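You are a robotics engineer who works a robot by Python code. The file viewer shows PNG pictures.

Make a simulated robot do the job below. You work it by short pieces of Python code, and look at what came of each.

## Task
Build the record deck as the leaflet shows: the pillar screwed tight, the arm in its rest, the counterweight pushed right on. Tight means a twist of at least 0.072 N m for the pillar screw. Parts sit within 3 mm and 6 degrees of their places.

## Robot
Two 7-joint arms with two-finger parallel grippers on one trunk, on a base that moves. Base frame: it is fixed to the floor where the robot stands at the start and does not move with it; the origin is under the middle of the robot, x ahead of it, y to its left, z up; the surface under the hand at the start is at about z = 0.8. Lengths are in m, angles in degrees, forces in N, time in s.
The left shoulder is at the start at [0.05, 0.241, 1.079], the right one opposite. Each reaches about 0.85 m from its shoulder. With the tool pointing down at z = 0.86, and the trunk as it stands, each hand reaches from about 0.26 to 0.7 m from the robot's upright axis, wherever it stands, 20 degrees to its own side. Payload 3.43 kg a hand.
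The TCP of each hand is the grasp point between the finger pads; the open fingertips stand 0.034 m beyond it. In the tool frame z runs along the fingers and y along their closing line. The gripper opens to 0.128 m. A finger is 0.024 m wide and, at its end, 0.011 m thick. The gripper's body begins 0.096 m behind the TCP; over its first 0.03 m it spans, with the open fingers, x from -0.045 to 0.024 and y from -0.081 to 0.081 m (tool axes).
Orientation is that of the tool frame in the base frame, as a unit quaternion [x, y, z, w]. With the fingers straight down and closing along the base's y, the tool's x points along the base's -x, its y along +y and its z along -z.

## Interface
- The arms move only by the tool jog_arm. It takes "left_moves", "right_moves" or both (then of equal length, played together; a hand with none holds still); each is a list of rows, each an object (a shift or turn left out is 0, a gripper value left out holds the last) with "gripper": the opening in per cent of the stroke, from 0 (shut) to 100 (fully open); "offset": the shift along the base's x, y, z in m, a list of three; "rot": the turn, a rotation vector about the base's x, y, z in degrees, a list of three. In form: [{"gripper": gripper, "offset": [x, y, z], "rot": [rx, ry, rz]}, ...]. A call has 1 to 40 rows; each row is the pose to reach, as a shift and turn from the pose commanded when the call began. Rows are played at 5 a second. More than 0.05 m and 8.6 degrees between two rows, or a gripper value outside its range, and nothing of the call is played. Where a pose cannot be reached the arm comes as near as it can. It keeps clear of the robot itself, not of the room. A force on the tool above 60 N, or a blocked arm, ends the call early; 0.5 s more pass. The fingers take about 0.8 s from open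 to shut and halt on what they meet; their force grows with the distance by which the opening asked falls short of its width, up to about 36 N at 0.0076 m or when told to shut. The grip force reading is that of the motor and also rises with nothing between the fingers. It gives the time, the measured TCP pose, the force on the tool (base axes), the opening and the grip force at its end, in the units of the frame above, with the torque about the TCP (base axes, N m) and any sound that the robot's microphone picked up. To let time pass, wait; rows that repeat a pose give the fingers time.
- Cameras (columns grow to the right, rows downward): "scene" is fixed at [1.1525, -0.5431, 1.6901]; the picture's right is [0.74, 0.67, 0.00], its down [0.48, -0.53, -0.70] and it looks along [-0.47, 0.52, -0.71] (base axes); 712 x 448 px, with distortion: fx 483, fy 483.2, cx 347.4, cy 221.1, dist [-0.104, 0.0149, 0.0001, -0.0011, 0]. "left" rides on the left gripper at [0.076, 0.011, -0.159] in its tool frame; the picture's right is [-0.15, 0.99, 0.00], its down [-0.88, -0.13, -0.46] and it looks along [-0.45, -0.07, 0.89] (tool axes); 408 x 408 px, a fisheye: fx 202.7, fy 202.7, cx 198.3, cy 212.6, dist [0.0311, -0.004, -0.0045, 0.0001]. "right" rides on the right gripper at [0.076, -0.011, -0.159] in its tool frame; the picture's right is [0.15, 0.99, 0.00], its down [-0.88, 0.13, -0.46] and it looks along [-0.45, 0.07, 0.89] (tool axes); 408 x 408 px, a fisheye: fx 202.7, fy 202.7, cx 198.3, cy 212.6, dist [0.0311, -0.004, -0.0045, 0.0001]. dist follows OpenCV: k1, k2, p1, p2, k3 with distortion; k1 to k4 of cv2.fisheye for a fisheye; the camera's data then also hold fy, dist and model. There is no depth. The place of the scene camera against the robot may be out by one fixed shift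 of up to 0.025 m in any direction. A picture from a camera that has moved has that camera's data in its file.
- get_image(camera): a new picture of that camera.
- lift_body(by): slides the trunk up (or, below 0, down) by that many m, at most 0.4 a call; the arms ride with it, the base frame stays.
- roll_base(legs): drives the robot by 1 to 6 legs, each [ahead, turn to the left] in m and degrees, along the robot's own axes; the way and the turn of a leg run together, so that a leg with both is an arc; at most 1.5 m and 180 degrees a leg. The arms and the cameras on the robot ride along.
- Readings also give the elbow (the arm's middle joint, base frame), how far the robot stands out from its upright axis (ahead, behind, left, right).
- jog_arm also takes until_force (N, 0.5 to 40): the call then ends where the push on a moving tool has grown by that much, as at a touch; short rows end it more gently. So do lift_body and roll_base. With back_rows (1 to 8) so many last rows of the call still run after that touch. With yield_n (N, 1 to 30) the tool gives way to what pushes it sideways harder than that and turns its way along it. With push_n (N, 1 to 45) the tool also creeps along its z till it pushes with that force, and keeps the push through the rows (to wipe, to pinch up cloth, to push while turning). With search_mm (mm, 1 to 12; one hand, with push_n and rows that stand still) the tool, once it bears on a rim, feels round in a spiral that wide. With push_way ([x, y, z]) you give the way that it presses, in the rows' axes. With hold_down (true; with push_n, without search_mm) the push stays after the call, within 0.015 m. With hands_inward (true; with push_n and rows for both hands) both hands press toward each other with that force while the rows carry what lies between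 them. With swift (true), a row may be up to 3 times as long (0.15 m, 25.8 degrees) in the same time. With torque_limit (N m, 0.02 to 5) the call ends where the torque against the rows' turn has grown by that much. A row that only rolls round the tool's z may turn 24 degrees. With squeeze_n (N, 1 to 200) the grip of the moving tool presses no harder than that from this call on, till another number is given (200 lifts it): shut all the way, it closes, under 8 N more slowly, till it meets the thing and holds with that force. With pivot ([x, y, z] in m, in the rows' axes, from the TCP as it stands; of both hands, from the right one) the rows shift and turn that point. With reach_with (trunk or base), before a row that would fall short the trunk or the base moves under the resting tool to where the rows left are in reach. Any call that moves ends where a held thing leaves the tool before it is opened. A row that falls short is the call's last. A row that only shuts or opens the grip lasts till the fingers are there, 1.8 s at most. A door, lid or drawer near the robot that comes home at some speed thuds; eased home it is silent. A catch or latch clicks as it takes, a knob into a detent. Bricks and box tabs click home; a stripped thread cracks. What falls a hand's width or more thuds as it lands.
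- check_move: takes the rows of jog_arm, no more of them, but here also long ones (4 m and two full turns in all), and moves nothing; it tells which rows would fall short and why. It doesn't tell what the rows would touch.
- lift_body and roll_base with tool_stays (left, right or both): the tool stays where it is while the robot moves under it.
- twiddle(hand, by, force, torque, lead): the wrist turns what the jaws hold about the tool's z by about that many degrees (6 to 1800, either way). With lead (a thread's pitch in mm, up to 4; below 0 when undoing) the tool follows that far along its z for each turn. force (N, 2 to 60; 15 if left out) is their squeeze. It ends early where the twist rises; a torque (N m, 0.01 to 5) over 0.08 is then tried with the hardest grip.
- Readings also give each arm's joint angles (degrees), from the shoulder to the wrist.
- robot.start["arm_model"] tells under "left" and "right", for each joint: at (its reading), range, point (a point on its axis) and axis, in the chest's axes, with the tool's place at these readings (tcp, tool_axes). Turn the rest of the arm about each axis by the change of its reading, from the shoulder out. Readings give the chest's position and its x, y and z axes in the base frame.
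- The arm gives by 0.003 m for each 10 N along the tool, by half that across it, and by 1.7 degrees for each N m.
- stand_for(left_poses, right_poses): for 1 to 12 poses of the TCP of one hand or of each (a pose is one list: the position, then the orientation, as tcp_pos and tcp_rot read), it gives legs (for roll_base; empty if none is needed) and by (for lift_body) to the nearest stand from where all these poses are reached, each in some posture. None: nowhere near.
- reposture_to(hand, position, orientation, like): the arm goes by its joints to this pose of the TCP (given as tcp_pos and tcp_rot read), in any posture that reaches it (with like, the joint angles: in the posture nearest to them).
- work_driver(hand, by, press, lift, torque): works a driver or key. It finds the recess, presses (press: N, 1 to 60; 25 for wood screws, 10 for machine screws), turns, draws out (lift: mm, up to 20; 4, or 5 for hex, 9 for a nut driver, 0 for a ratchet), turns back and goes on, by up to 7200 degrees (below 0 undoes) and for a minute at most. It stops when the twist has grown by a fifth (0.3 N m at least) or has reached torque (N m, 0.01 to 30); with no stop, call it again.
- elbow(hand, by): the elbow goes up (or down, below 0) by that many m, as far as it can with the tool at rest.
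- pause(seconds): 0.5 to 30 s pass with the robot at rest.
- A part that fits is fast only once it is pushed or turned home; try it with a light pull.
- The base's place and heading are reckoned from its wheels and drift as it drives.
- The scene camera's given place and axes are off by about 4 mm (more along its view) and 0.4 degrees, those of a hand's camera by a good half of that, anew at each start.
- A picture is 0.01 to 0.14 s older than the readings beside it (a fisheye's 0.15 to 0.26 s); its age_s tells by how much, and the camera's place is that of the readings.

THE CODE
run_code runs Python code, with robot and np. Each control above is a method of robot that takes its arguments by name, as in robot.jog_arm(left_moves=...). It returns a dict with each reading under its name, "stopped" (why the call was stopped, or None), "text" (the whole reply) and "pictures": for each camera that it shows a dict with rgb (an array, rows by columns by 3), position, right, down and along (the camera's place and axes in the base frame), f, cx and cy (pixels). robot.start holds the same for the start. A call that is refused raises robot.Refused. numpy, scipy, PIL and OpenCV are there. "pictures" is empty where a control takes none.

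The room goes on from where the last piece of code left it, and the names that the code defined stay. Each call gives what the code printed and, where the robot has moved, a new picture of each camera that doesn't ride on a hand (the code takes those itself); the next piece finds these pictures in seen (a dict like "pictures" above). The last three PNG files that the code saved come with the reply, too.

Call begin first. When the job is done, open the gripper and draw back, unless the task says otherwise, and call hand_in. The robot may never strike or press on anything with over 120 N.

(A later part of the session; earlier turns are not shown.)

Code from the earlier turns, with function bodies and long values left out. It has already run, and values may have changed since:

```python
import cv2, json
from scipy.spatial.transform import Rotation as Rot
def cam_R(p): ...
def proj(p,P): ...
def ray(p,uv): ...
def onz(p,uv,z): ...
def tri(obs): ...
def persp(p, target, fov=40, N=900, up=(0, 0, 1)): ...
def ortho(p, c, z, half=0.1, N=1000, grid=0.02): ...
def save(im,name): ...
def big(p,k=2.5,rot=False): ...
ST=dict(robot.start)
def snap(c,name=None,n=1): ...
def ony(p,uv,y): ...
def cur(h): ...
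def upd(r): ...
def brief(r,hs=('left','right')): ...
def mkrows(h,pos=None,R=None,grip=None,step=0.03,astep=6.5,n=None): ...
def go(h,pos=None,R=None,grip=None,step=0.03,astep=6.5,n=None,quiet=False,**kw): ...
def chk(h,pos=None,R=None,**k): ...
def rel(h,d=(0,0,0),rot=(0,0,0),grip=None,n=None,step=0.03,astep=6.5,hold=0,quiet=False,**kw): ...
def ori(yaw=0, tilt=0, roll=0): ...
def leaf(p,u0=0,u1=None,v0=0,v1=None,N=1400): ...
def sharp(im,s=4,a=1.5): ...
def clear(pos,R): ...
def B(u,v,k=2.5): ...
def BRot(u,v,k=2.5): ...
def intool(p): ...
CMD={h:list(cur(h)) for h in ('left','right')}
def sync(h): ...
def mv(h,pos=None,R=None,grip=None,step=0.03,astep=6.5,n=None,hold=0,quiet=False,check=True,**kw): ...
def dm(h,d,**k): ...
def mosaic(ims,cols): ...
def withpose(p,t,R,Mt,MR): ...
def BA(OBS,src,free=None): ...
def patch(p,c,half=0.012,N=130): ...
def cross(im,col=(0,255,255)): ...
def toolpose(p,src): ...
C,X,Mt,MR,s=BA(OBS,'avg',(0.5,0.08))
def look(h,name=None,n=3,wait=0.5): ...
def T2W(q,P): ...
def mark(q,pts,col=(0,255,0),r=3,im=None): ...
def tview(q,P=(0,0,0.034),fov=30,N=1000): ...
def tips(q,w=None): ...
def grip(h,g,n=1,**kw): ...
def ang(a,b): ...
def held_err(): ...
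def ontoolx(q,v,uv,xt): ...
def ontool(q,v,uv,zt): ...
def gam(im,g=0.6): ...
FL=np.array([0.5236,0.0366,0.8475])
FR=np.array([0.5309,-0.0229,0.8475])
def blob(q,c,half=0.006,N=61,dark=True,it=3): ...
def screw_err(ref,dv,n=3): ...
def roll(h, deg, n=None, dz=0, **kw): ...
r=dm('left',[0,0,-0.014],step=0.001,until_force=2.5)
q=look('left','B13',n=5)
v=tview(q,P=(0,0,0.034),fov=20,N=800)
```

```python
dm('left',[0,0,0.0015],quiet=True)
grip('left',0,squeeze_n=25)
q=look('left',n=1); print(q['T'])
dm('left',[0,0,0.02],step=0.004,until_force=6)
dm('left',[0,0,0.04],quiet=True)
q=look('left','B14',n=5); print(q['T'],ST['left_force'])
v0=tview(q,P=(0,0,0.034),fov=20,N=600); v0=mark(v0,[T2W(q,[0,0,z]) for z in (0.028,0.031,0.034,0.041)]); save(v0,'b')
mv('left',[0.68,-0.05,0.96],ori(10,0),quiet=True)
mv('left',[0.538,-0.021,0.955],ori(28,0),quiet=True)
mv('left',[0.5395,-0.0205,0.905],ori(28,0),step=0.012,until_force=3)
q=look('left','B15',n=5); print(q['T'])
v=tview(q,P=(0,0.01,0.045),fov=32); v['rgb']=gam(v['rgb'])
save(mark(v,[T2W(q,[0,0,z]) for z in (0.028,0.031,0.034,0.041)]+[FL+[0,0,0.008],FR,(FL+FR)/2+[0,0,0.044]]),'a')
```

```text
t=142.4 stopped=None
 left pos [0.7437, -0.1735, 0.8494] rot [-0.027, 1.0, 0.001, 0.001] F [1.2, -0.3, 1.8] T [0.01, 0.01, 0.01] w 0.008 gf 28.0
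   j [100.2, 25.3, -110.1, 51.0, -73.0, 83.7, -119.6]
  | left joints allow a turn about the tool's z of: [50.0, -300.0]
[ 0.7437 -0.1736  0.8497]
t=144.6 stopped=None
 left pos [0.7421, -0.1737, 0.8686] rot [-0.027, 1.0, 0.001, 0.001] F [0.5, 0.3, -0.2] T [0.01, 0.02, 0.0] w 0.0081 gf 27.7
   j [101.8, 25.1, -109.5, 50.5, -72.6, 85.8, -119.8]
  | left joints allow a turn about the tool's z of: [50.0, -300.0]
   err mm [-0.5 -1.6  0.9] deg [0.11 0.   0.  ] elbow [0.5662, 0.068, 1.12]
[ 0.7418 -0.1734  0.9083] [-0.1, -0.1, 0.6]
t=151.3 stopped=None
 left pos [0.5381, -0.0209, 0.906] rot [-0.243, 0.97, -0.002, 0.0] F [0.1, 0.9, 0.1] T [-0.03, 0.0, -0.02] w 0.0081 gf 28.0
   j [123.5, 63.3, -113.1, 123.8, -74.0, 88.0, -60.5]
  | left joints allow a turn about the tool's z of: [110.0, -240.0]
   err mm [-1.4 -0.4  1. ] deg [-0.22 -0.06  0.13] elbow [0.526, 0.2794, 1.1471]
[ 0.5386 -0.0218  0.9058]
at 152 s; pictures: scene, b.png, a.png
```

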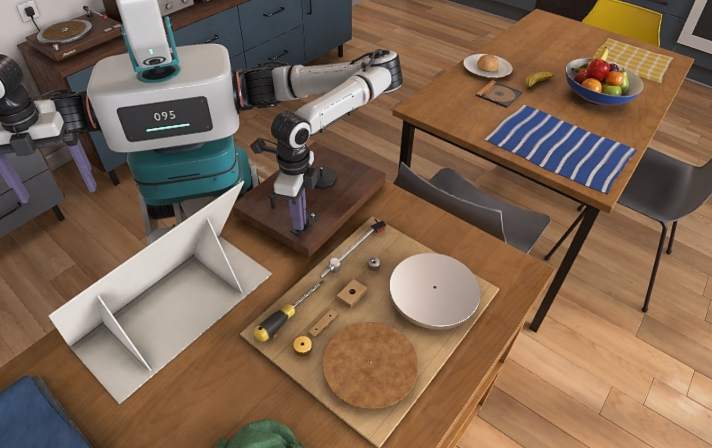

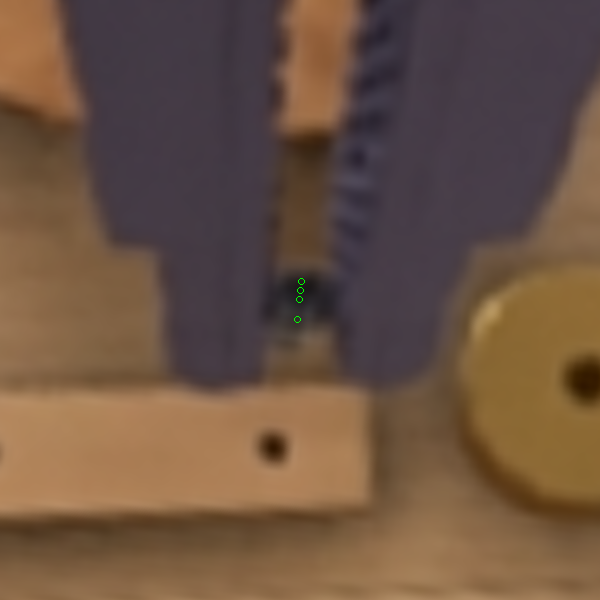

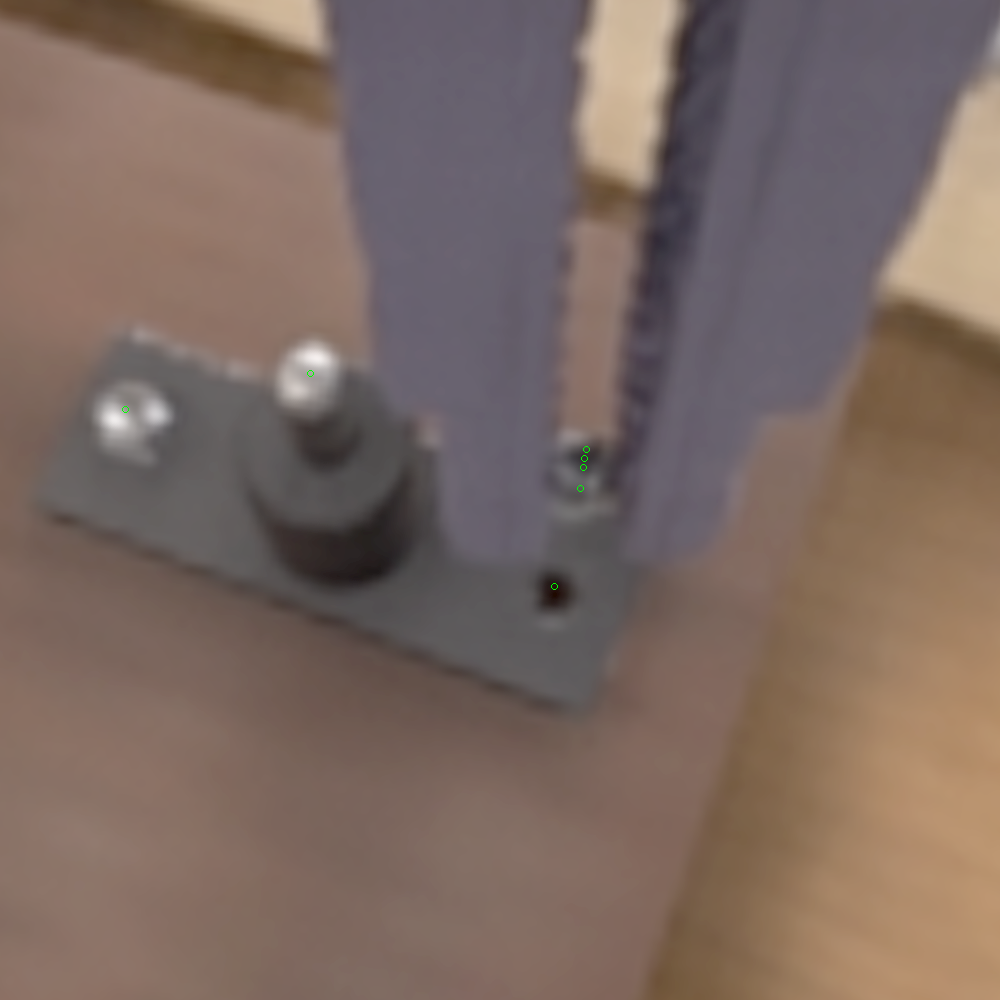

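```python
print(ontool(C['B14'],tview(C['B14'],P=(0,0,0.034),fov=20,N=600),(298,303),0.032))
TIP=np.array([0.0009,0.0002,0.042])
hR_=onz(v,(553,594),0.8475); print(hR_)
def tmatch(qref,q,c,half=0.007,srch=0.004,res=0.0001):
    N=int(2*half/res)|1; M=int(2*(half+srch)/res)|1
    a=patch(qref,c,N*res/2,N); b=patch(q,c,M*res/2,M)
    m=cv2.matchTemplate(b,a,cv2.TM_CCOEFF_NORMED); _,s,_,l=cv2.minMaxLoc(m); o=(M-N)/2
    return np.array([-(l[1]-o)*res,-(l[0]-o)*res,0]),s
qref=q; LM=[np.array([0.5236,0.0366,0.8545]),np.array([0.5305,-0.0316,0.8475])+[-0.0115,0,0],np.array([0.5115,0.0445,0.8475])]
def err2(n=3):
    q=look('left',n=n); ds=[tmatch(qref,q,c) for c in LM]
    print('   ',[(np.round(d[:2]*1000,1),round(s,2)) for d,s in ds])
    d=np.median([d for d,s in ds],0); return hR_+d-T2W(q,TIP),q
e,q=err2(); print(e)
dm('left',[e[0],e[1],-0.0115],step=0.004,quiet=True,until_force=2.5)
for i in range(5):
    e,q=err2(); print(e,q['T'])
    if np.hypot(e[0],e[1])<0.00045: break
    dm('left',[0.7*e[0],0.7*e[1],0],quiet=True)
v=tview(q,P=(0,0.01,0.045),fov=32); v['rgb']=gam(v['rgb']); save(mark(v,[T2W(q,TIP),T2W(q,TIP)+e]+LM),'a')
```

```text
[0.0012 0.0003 0.032 ]
[ 0.5299 -0.0232  0.8475]
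    [(array([-0. ,  0.1]), 0.99), (array([-0.1, -0. ]), 0.97), (array([-0.1,  0.1]), 0.99)]
[-0.008  -0.001  -0.0163]
    [(array([-0. , -0.4]), 0.97), (array([ 0.1, -0.8]), 0.88), (array([-0.2,  0.6]), 0.98)]
[-0.0001 -0.0002 -0.0051] [ 0.5309 -0.023   0.8946]
at 154 s; pictures: scene, a.png
```

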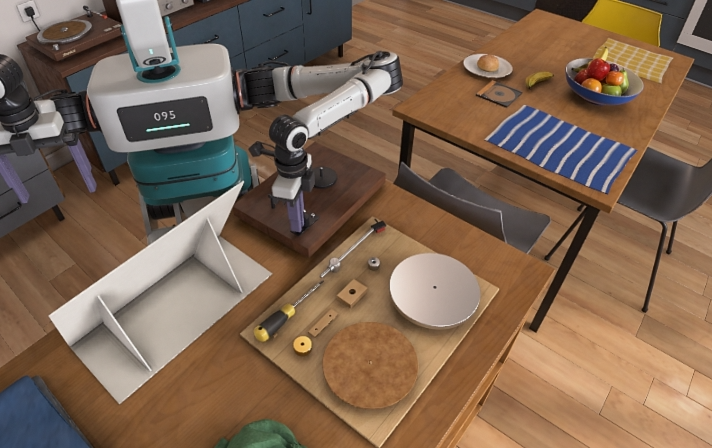

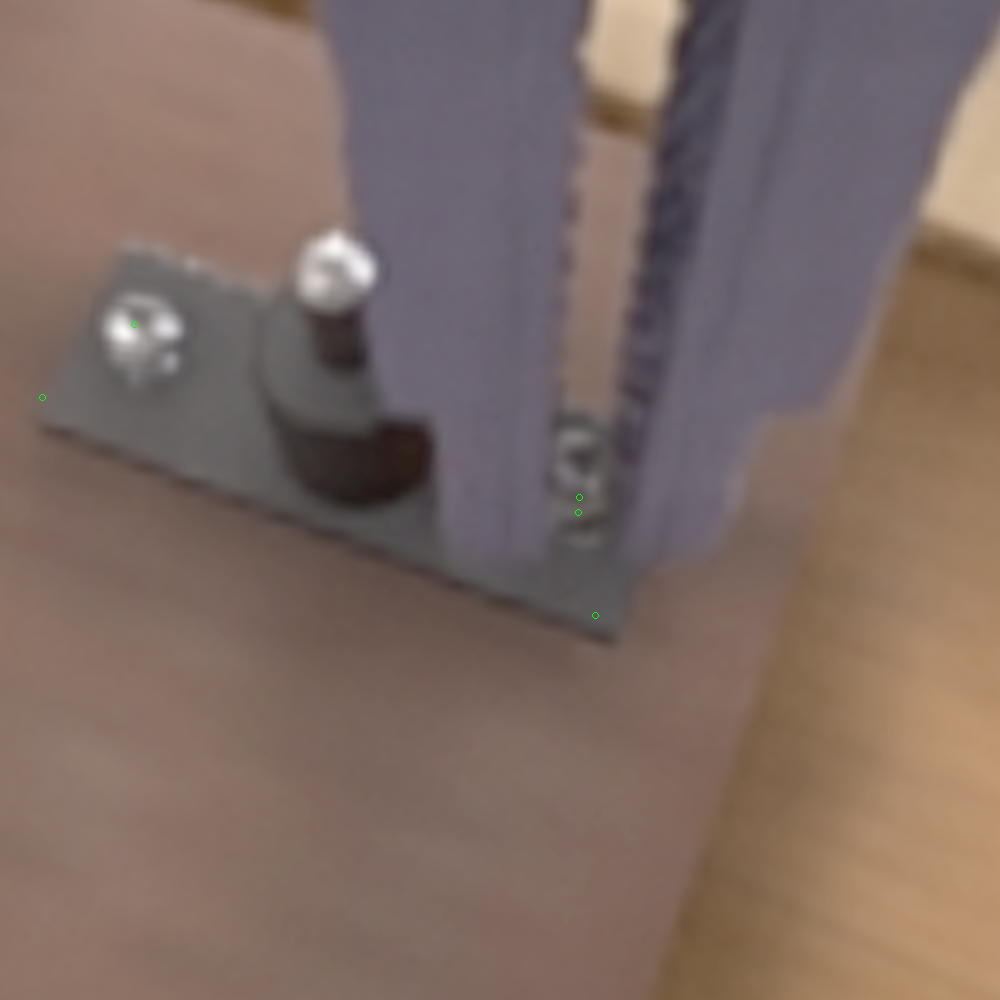

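```python
r=dm('left',[0,0,-0.013],step=0.0007,until_force=2.5)
e,q=err2(); print(e,q['T'],ST['left_force'])
v=tview(q,P=(0,0.01,0.045),fov=32,N=800); v['rgb']=gam(v['rgb']); save(mark(v,[T2W(q,TIP),T2W(q,TIP)+e]+LM),'a')
```

```text
t=158.2 stopped=stopped in row 17 (left hand): the force on the tool changed by as much as was asked; the commanded pose now lies on the row's line, as far along as the tool got
 left pos [0.5327, -0.022, 0.8847] rot [-0.243, 0.97, -0.003, 0.0] F [0.0, 0.0, 0.9] T [0.05, 0.02, 0.01] w 0.0081 gf 20.7
   j [120.8, 63.6, -114.1, 125.9, -77.1, 85.4, -58.8]
  | left joints allow a turn about the tool's z of: [110.0, -230.0]
  | stopped in row 17 (left hand): the force on the tool changed by as much as was asked; the commanded pose now lies on the row's line, as far along as the tool got
   err mm [0. 0. 0.] deg [0. 0. 0.] elbow [0.5287, 0.2782, 1.1388]
    [(array([0.4, 0.6]), 0.92), (array([ 0.9, -0.1]), 0.69), (array([0.2, 1.4]), 0.95)]
[-0.0012  0.0003  0.005 ] [ 0.5322 -0.0226  0.8845] [2.3, -0.1, 0.0]
at 159 s; pictures: scene, a.png
```

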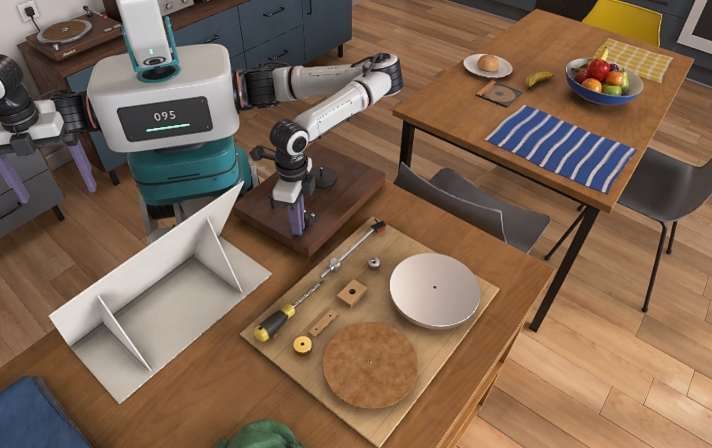

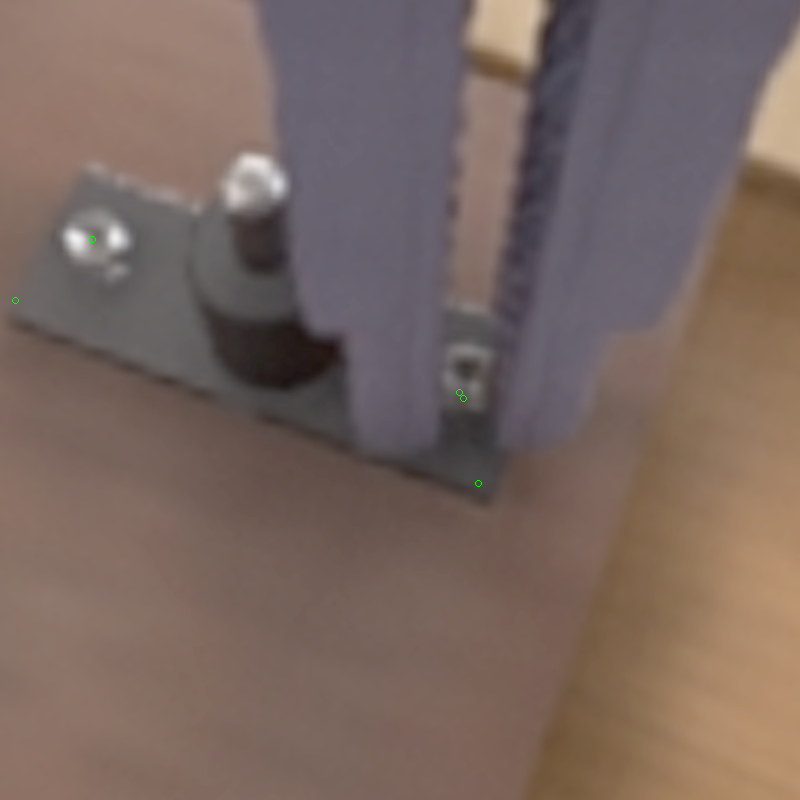

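```python
roll('left',46,push_n=3,torque_limit=0.1)
r=robot.pause(seconds=0.8); upd(r); print(r['left_force'],r['left_torque'])
r=dm('left',[0,0,0.0025],step=0.0005,until_force=4)
r=robot.pause(seconds=0.8); upd(r); print(r['left_force'],r['left_torque'])
```

```text
t=160.3 stopped=None
 left pos [0.5317, -0.0244, 0.885] rot [0.157, 0.988, -0.003, 0.004] F [3.1, -3.4, 1.8] T [-0.07, -0.08, 0.01] w 0.0081 gf 21.8
   j [116.8, 64.2, -109.4, 126.2, -78.4, 87.0, -104.0]
  | left joints allow a turn about the tool's z of: [70.0, -280.0]
[3.0, -3.4, 1.8] [-0.07, -0.07, 0.03]
t=162.6 stopped=stopped in row 5 (left hand): the force on the tool changed by as much as was asked; the commanded pose now lies on the row's line, as far along as the tool got
 left pos [0.5316, -0.0243, 0.885] rot [0.158, 0.987, -0.003, 0.006] F [2.3, -3.1, 0.5] T [-0.04, -0.07, 0.01] w 0.0081 gf 21.0
   j [116.7, 64.3, -109.2, 126.4, -78.5, 87.0, -104.1]
  | left joints allow a turn about the tool's z of: [70.0, -280.0]
  | stopped in row 5 (left hand): the force on the tool changed by as much as was asked; the commanded pose now lies on the row's line, as far along as the tool got
   err mm [0. 0. 0.] deg [0. 0. 0.] elbow [0.5306, 0.2817, 1.1302]
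[1.1, -2.2, 0.9] [-0.02, -0.09, -0.01]
at 163 s; pictures: scene
```

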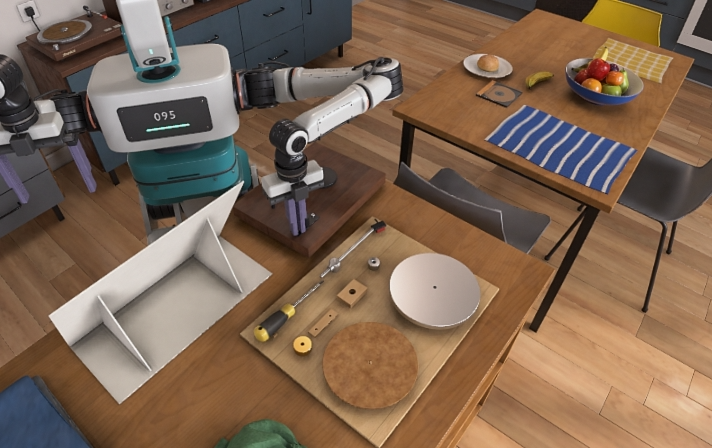

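```python
import io,contextlib
def quiet(f,*a,**k):
    b=io.StringIO()
    with contextlib.redirect_stdout(b): r=f(*a,**k)
    return r
def line(r,h='left'): print(r['stopped'],r[h+'_tcp_pos'],r[h+'_force'],r[h+'_torque'],r[h+'_grip_width'],[l for l in r['text'].split('\n') if 'sound' in l or 'heard' in l])
for i in range(3):
    line(quiet(grip,'left',9.5))
    line(quiet(mv,'left',[0.5311,-0.0236,0.8845],ori(26,0),until_force=6))
    line(quiet(grip,'left',0,squeeze_n=20))
    line(quiet(roll,'left',42,push_n=2.5,torque_limit=0.1))
r=robot.pause(seconds=0.8); upd(r); print(r['left_force'],r['left_torque'])
r=dm('left',[0,0,0.004],step=0.0005,until_force=7)
line(quiet(grip,'left',9.5))
dm('left',[0,0,0.012],step=0.003,until_force=5,quiet=True)
dm('left',[0,0,0.05],quiet=True)
mv('left',[0.60,0.02,0.945],ori(7,0),quiet=True,grip=16)
mv('left',[0.60,0.01,0.90],ori(7,35),quiet=True)
q=look('left','B16',n=5); print(q['position'])
v=persp(q,[0.527,0.0065,0.85],fov=34,N=1000); save(gam(v['rgb']),'a')
```

```text
None [0.5313, -0.0235, 0.8845] [-0.6, -5.2, 0.8] [-0.09, 0.02, 0.05] 0.0142 []
None [0.5317, -0.0216, 0.8859] [2.1, -0.7, 0.1] [-0.02, -0.08, -0.06] 0.0115 []
None [0.5323, -0.0221, 0.8844] [1.9, -2.5, 0.5] [-0.07, -0.07, -0.01] 0.0079 []
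None [0.5321, -0.0246, 0.884] [1.7, -5.0, 4.5] [-0.14, -0.05, 0.02] 0.0079 []
None [0.5319, -0.0247, 0.884] [0.0, -0.3, 0.5] [0.03, -0.03, 0.03] 0.0119 []
None [0.5305, -0.0216, 0.8831] [3.0, -2.8, -0.5] [-0.14, -0.12, -0.07] 0.0116 []
None [0.5334, -0.0224, 0.8838] [3.7, -5.4, 0.6] [-0.15, -0.1, 0.0] 0.008 []
None [0.5324, -0.024, 0.8833] [3.5, -8.0, 0.6] [-0.25, -0.11, 0.05] 0.008 []
None [0.5324, -0.024, 0.8832] [-0.6, -0.7, 0.2] [0.0, 0.02, -0.03] 0.012 []
None [0.5305, -0.0215, 0.8835] [3.2, -2.3, 0.1] [-0.06, -0.13, -0.05] 0.0115 []
None [0.5311, -0.0228, 0.8832] [4.4, -4.7, 0.5] [-0.12, -0.14, -0.01] 0.008 []
None [0.5319, -0.0227, 0.8838] [2.2, -6.8, 2.6] [-0.23, -0.09, 0.01] 0.0081 []
[3.9, -7.1, 2.7] [-0.21, -0.11, 0.03]
t=183.1 stopped=stopped in row 9 (left hand): the force on the tool changed by as much as was asked; the commanded pose now lies on the row's line, as far along as the tool got
 left pos [0.5318, -0.0226, 0.8838] rot [0.142, 0.99, -0.002, 0.001] F [1.7, -2.6, 0.3] T [-0.05, -0.04, 0.02] w 0.008 gf 19.8
   j [109.7, 65.0, -101.7, 126.2, -79.9, 89.9, -101.6]
  | left joints allow a turn about the tool's z of: [70.0, -270.0]
  | stopped in row 9 (left hand): the force on the tool changed by as much as was asked; the commanded pose now lies on the row's line, as far along as the tool got
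   err mm [0. 0. 0.] deg [0. 0. 0.] elbow [0.5382, 0.2782, 1.1151]
None [0.5315, -0.0225, 0.8843] [-0.5, -1.4, -0.2] [-0.05, 0.02, 0.06] 0.0119 []
[ 0.4472 -0.0012  0.9877]
at 191 s; pictures: scene, a.png
```

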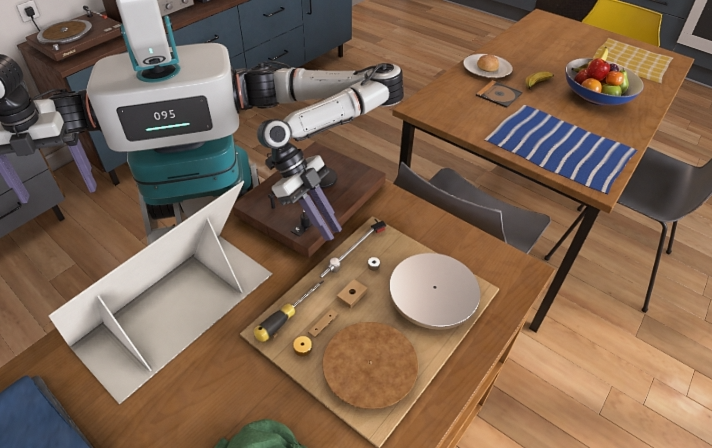

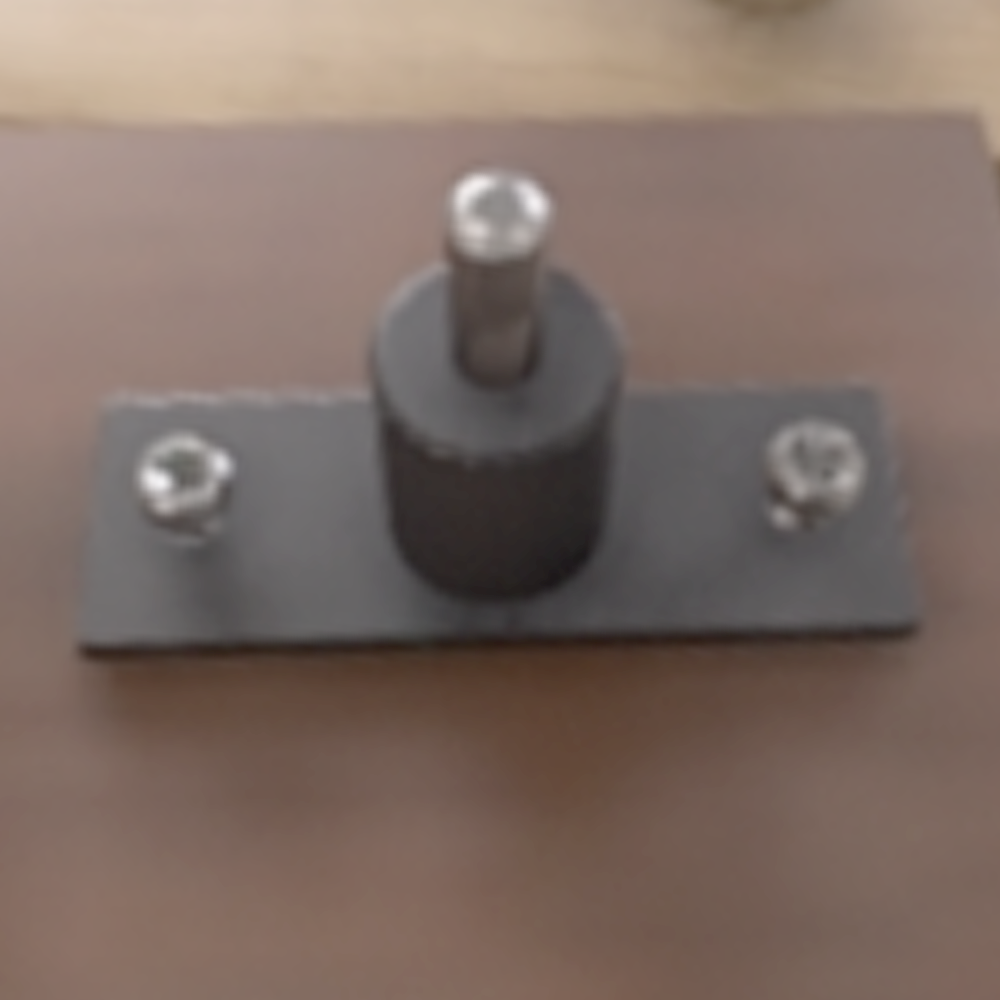

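```python
print('tip',tri([(C['A5'],BRot(565,793)),(C['A6'],BRot(472,927)),(C['A7'],BRot(364,625)),(C['A4'],BRot(673,778))]))
print('junction',tri([(C['A5'],BRot(766,770)),(C['A6'],BRot(686,800)),(C['A7'],BRot(493,788)),(C['A4'],BRot(784,628))]))
print('hanghole',tri([(C['A6'],BRot(847,670)),(C['A7'],BRot(624,940)),(C['A5'],BRot(926,732))]))
print('stub end',tri([(C['A5'],BRot(570,807)),(C['A6'],BRot(478,945)),(C['A7'],BRot(351,629)),(C['A4'],BRot(688,784))]))
save(mosaic([ortho(C['A7'],[0.665,-0.18],0.823,0.125,750),ortho(C['A6'],[0.665,-0.18],0.823,0.125,750)],2),'a')
```

```text
tip (array([ 0.6622, -0.0709,  0.8135]), [array([-0.3, -0.1]), array([-0. , -0.4]), array([ 0.2, -0.1]), array([0.5, 0.2])])
junction (array([ 0.6668, -0.1717,  0.8168]), [array([-0.3, -0.2]), array([0.5, 0.2]), array([ 0.3, -0.3]), array([0.3, 0.1])])
hanghole (array([ 0.6694, -0.2567,  0.843 ]), [array([0.2, 0.8]), array([-0.1,  0.7]), array([-0.2, -1. ])])
stub end (array([ 0.656 , -0.0718,  0.8226]), [array([0.5, 0.1]), array([-0.3,  0.4]), array([ 0.8, -0.4]), array([0.3, 0.5])])
at 191 s; pictures: a.png
```

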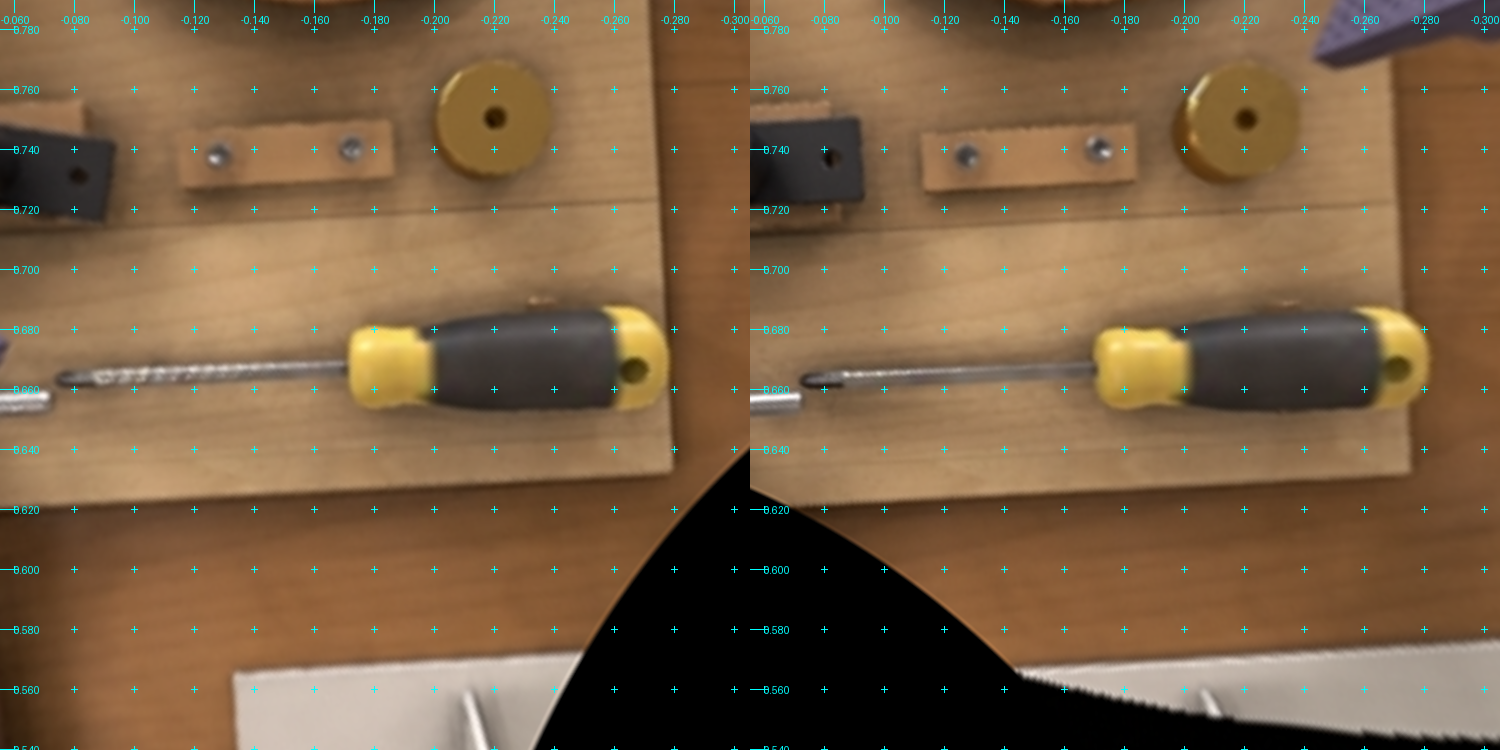

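```python
mv('left',[0.68,0.0,0.96],ori(20,0),quiet=True,grip=40)
mv('left',[0.68,-0.03,0.95],ori(92.5,0),quiet=True)
mv('left',[0.668,-0.19,0.93],ori(92.5,0))
mv('left',[0.6677,-0.190,0.87],ori(92.5,0),step=0.015,until_force=4)
q=look('left','D1',n=3); print(q['T'])
v=tview(q,P=(0,0,0.045),fov=60); save(mark(v,tips(q)+[[0.6677,-0.19,0.822]]),'a')
```

```text
t=197.8 stopped=None
 left pos [0.6676, -0.192, 0.9313] rot [0.723, -0.691, 0.0, 0.0] F [-0.2, 0.2, -0.1] T [-0.02, 0.01, 0.01] w 0.0514 gf 0.1
   j [108.0, 28.4, -103.0, 68.5, -73.8, 92.0, -14.7]
  | left joints allow a turn about the tool's z of: [150.0, -190.0]
   err mm [-0.4 -2.   1.3] deg [-0.   -0.    0.09] elbow [0.5655, 0.0903, 1.1493]
t=200.7 stopped=None
 left pos [0.6654, -0.1911, 0.8681] rot [0.723, -0.691, -0.001, -0.001] F [0.1, -0.1, 0.2] T [-0.01, 0.0, 0.02] w 0.0514 gf 0.1
   j [102.5, 29.7, -104.5, 71.9, -77.1, 85.8, -13.0]
  | left joints allow a turn about the tool's z of: [160.0, -190.0]
   err mm [-2.3 -1.1 -1.9] deg [0.16 0.   0.09] elbow [0.5675, 0.0924, 1.1246]
[ 0.6658 -0.1914  0.8684]
at 201 s; pictures: scene, a.png
```

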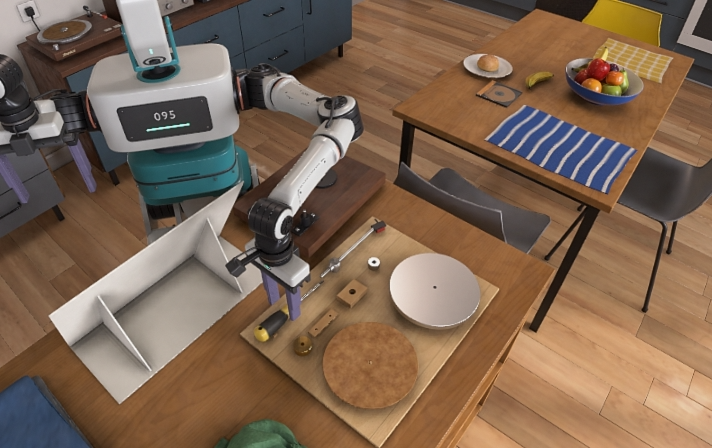

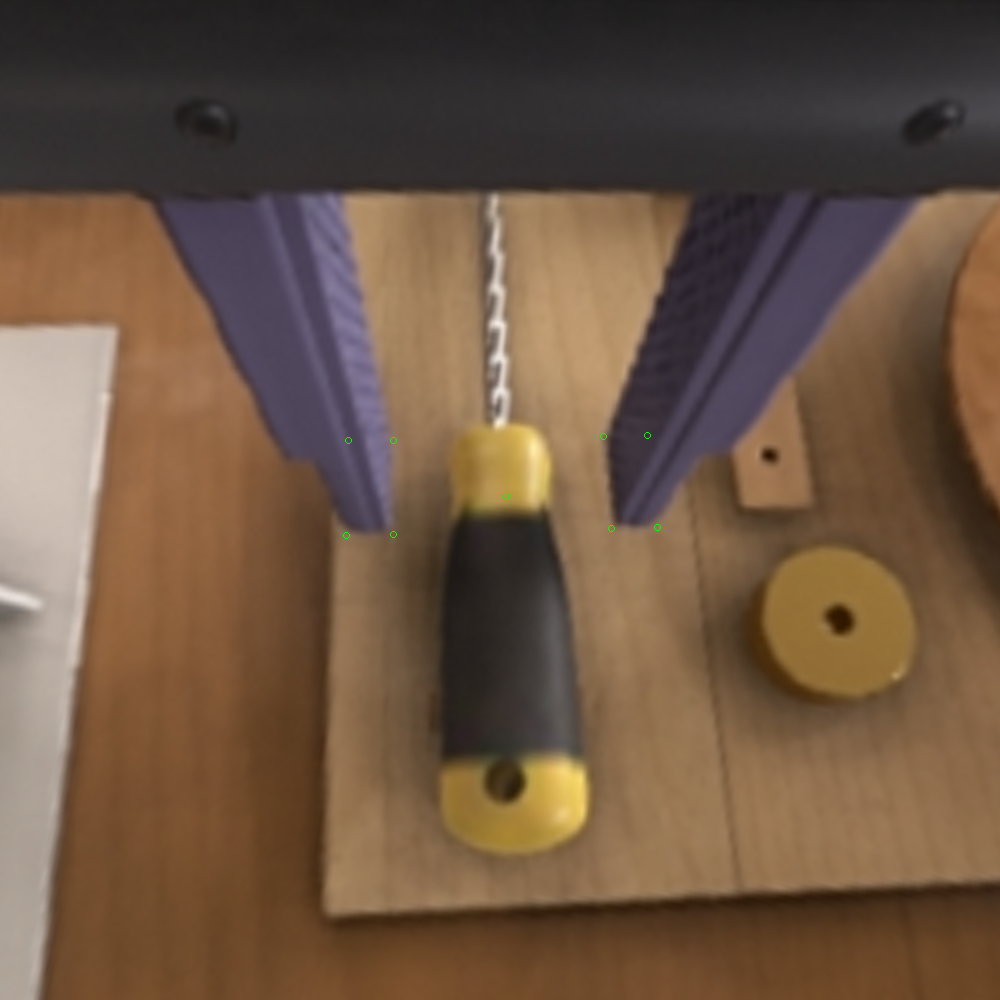

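```python
dm('left',[0.0005,0.001,-0.023],step=0.005,until_force=4,quiet=True)
grip('left',0,squeeze_n=200)
q=look('left','D2',n=3); print(q['T']); DRV_PICK=(q['T'].copy(),q['TR'])
v0=tview(q,P=(0.02,0,0.03),fov=60,N=700)
dm('left',[0,0,0.03],step=0.006,until_force=8)
dm('left',[0,0,0.07],quiet=True)
q=look('left','D3',n=3); print(q['T'],ST['left_force'],ST['left_torque'])
v=tview(q,P=(0.02,0,0.03),fov=60,N=700); save(mosaic([v0['rgb'],v['rgb']],2),'a')
```

```text
t=203.6 stopped=None
 left pos [0.6673, -0.1892, 0.8467] rot [0.723, -0.691, -0.001, 0.0] F [-0.4, 0.1, 0.8] T [-0.03, 0.01, 0.0] w 0.0269 gf 35.7
   j [100.4, 30.0, -105.1, 72.1, -78.3, 83.5, -13.0]
  | left joints allow a turn about the tool's z of: [160.0, -190.0]
[ 0.6675 -0.1901  0.8467]
t=205.7 stopped=None
 left pos [0.668, -0.1893, 0.8756] rot [0.723, -0.691, -0.001, -0.001] F [-0.7, 0.2, -0.6] T [0.01, 0.04, 0.01] w 0.0269 gf 36.3
   j [102.9, 29.9, -103.9, 71.5, -77.0, 86.7, -13.4]
  | left joints allow a turn about the tool's z of: [160.0, -190.0]
   err mm [-0.2 -0.3 -1.4] deg [0.16 0.   0.09] elbow [0.5673, 0.0938, 1.1282]
[ 0.6696 -0.1887  0.9467] [-0.5, -0.3, -1.6] [-0.05, 0.02, -0.04]
at 207 s; pictures: scene, a.png
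```

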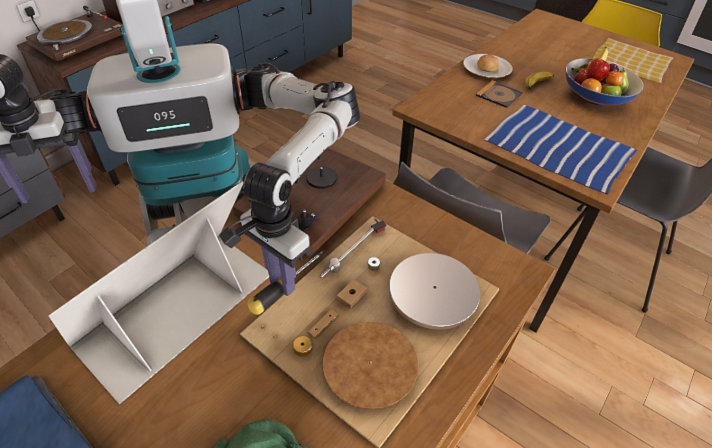

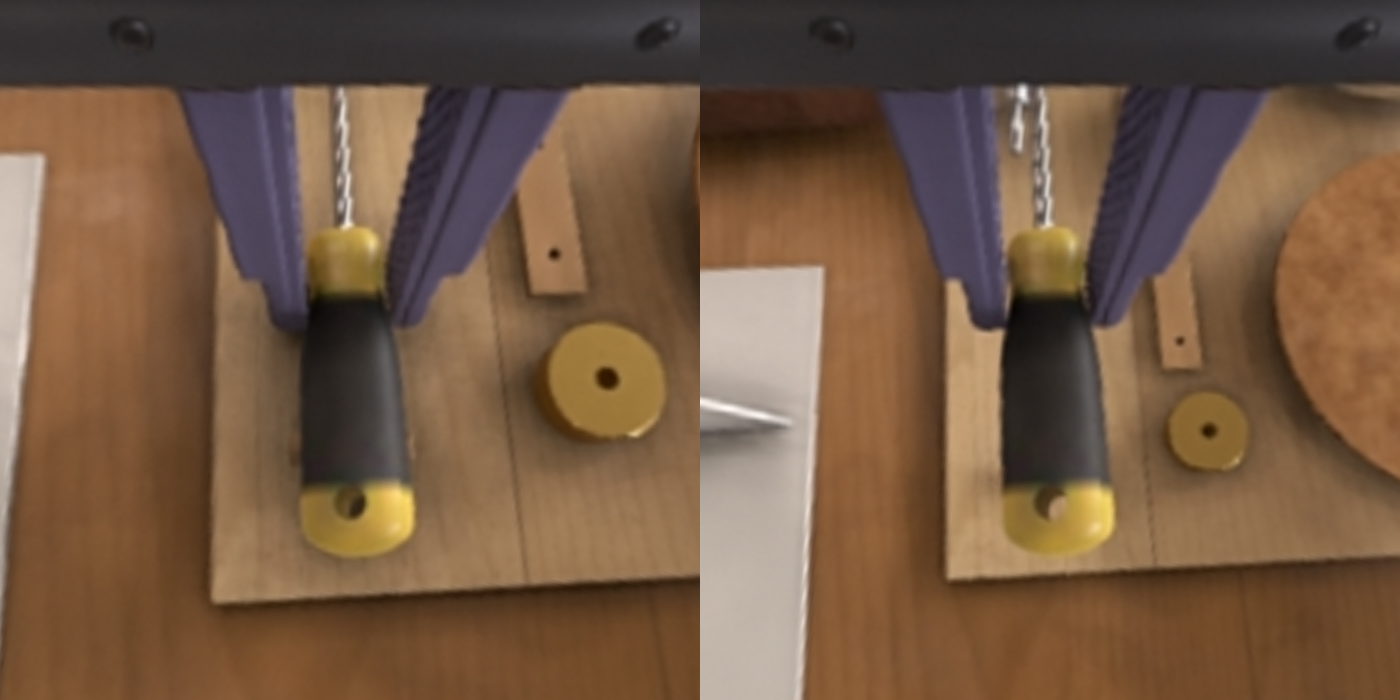

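```python
def RB():
    x,y,hd=ST['robot x, y, heading']; return np.array([x,y,0.]),Rot.from_euler('z',hd,degrees=True)
def rp(p): t,R=RB(); return t+R.apply(p)
def rR(R): return RB()[1]*R
def axes(x=None,y=None,z=None):
    z=np.array(z,float); z/=np.linalg.norm(z)
    if x is not None: x=np.array(x,float); x-=z*(x@z); x/=np.linalg.norm(x); y=np.cross(z,x)
    else: y=np.array(y,float); y-=z*(y@z); y/=np.linalg.norm(y); x=np.cross(y,z)
    return Rot.from_matrix(np.stack([x,y,z],1))
T,R=DRV_PICK
dtip=R.inv().apply(np.array([0.6622,-0.071,0.813])-T); dbutt=R.inv().apply(np.array([0.671,-0.274,0.828])-T); print(dtip,dbutt)
dtip[1]=0; dbutt[1]=0
mv('left',[0.68,-0.02,1.0],ori(92.5,0),quiet=True)
mv('left',[0.56,0.07,1.12],ori(70,0),quiet=True)
mv('left',rp([0.33,0.13,1.14]),rR(ori(90,0)))
T,R=CMD['left']; a=R.apply(dtip-dbutt); a/=np.linalg.norm(a); butt=T+R.apply(dbutt); print(a,butt)
Rr=axes(x=rR(Rot.identity()).apply([-1,0,0]),z=a)
sync('right'); print(CMD['right'][0]); chk('right',butt-a*0.07,Rr)
```

```text
[-0.1192 -0.0002  0.0338] [0.084  0.0003 0.0186]
t=213.1 stopped=None
 left pos [0.4355, -0.1188, 1.1387] rot [-0.469, 0.883, 0.001, 0.0] F [-0.1, -0.3, -1.3] T [0.01, -0.01, 0.01] w 0.0269 gf 35.7
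   j [151.9, 30.7, -109.1, 97.5, -36.9, 100.0, -27.7]
  | left joints allow a turn about the tool's z of: [160.0, -210.0]
   err mm [-0.3 -3.7 -1.3] deg [0.1  0.05 0.15] elbow [0.4553, 0.1737, 1.3083]
[ 0.5605  0.8248 -0.0743] [ 0.3886 -0.1846  1.1214]
[ 0.2375 -0.4065  1.0797]
every row is in reach
at 213 s; pictures: scene
```

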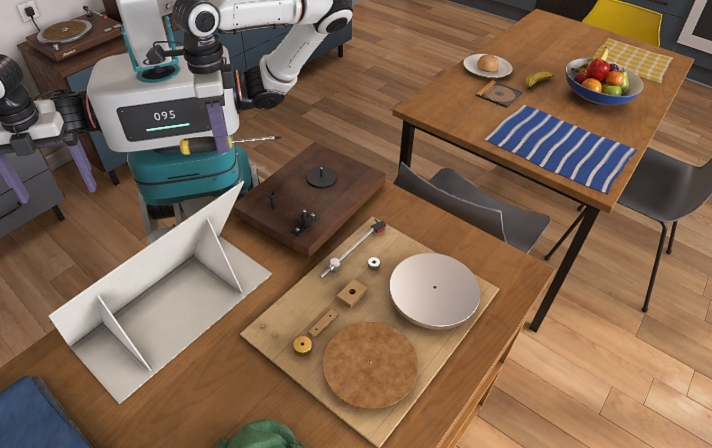

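```python
ql=look('left',n=1); a=ql['TR'].apply(dtip-dbutt); a/=np.linalg.norm(a); butt=T2W(ql,dbutt)
Rr=axes(x=rR(Rot.identity()).apply([-1,0,0]),z=a)
mv('right',butt-a*0.06,Rr,grip=45)
qr=look('right','D4r',n=4); ql=look('left','D4l',n=3)
def tview2(q,P,fov=30,N=1000): return persp(q,P,fov,N,up=-q['TR'].apply([0,0,1])+q['TR'].apply([-1,0,0]))
pts=[T2W(ql,dbutt),T2W(ql,dtip),T2W(ql,[0,0,0.034])]+tips(qr)
save(mosaic([mark(tview2(qr,butt,60,800),pts),mark(tview2(ql,butt,60,800),pts)],2),'a')
```

```text
t=216.8 stopped=None
 right pos [0.3538, -0.238, 1.1241] rot [0.214, 0.7, 0.651, 0.2] F [-0.7, -0.1, 0.1] T [0.0, -0.01, 0.01] w 0.0579 gf 0.0
   j [79.8, 62.3, -62.0, 130.6, -34.4, 30.3, -134.1]
  | right joints allow a turn about the tool's z of: [360.0, -70.0]
   err mm [-1.5 -0.6 -0.5] deg [ 0.02 -0.12  0.01] elbow [-0.0233, -0.577, 1.0494]
at 218 s; pictures: scene, a.png
```

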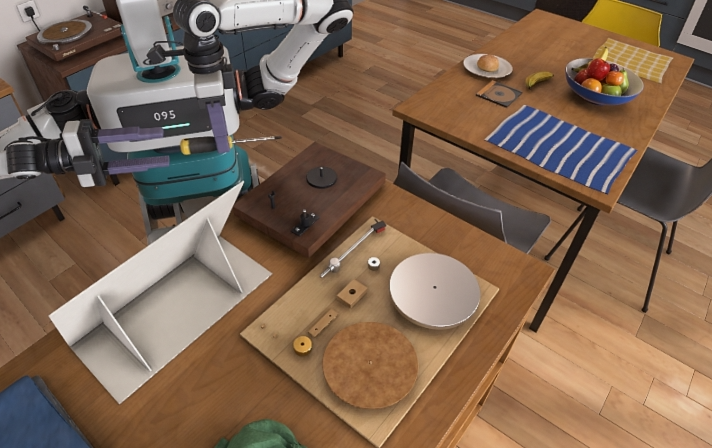

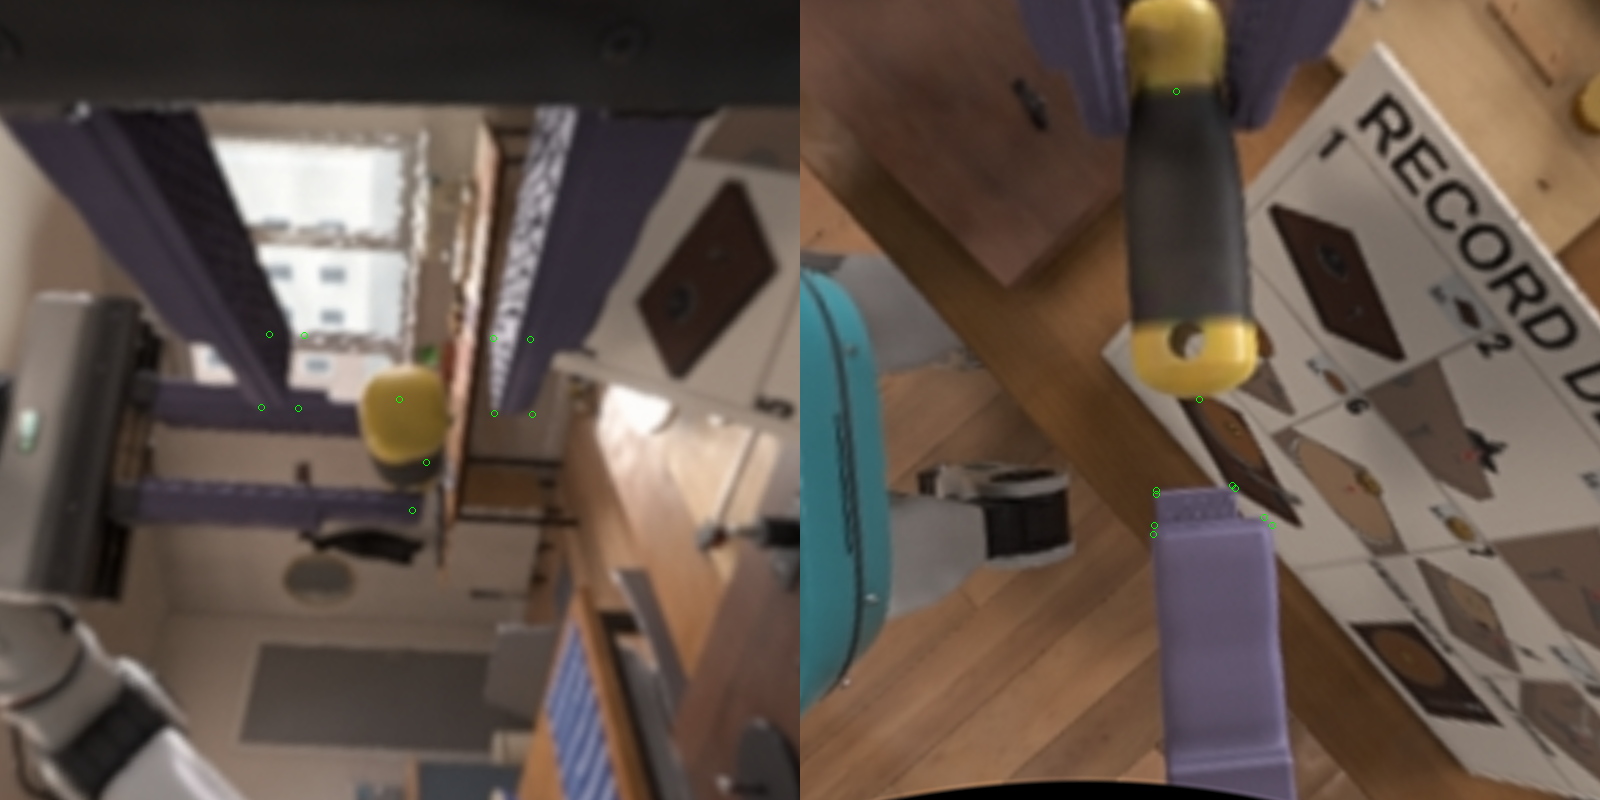

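```python
mv('right',butt+a*0.024,Rr,step=0.014,until_force=4)
qr=look('right','D5r',n=4); ql=look('left','D5l',n=3)
pts=[T2W(ql,dbutt),T2W(ql,dtip),T2W(ql,[0,0,0.034])]+tips(qr)
vl=tview2(ql,butt+a*0.02,45,900)
save(mosaic([mark(tview2(qr,butt+a*0.02,45,900),pts),mark(vl,pts)],2),'a')
print(ql['TR'].inv().apply(qr['T']-ql['T']),ql['TR'].inv().apply(qr['TR'].apply([0,0,1])))
```

```text
t=221.7 stopped=None
 right pos [0.4016, -0.1675, 1.1179] rot [0.215, 0.7, 0.651, 0.199] F [-0.7, 0.2, -0.5] T [-0.01, 0.02, -0.02] w 0.0579 gf 0.0
   j [92.4, 47.5, -79.0, 129.0, -50.0, 15.1, -120.4]
  | right joints allow a turn about the tool's z of: [360.0, -70.0]
   err mm [-0.6  0.5 -0.6] deg [0.07 0.04 0.  ] elbow [0.0571, -0.5709, 1.0864]
[0.0604 0.0006 0.0212] [-0.9972  0.0006  0.0742]
at 223 s; pictures: scene, a.png
```

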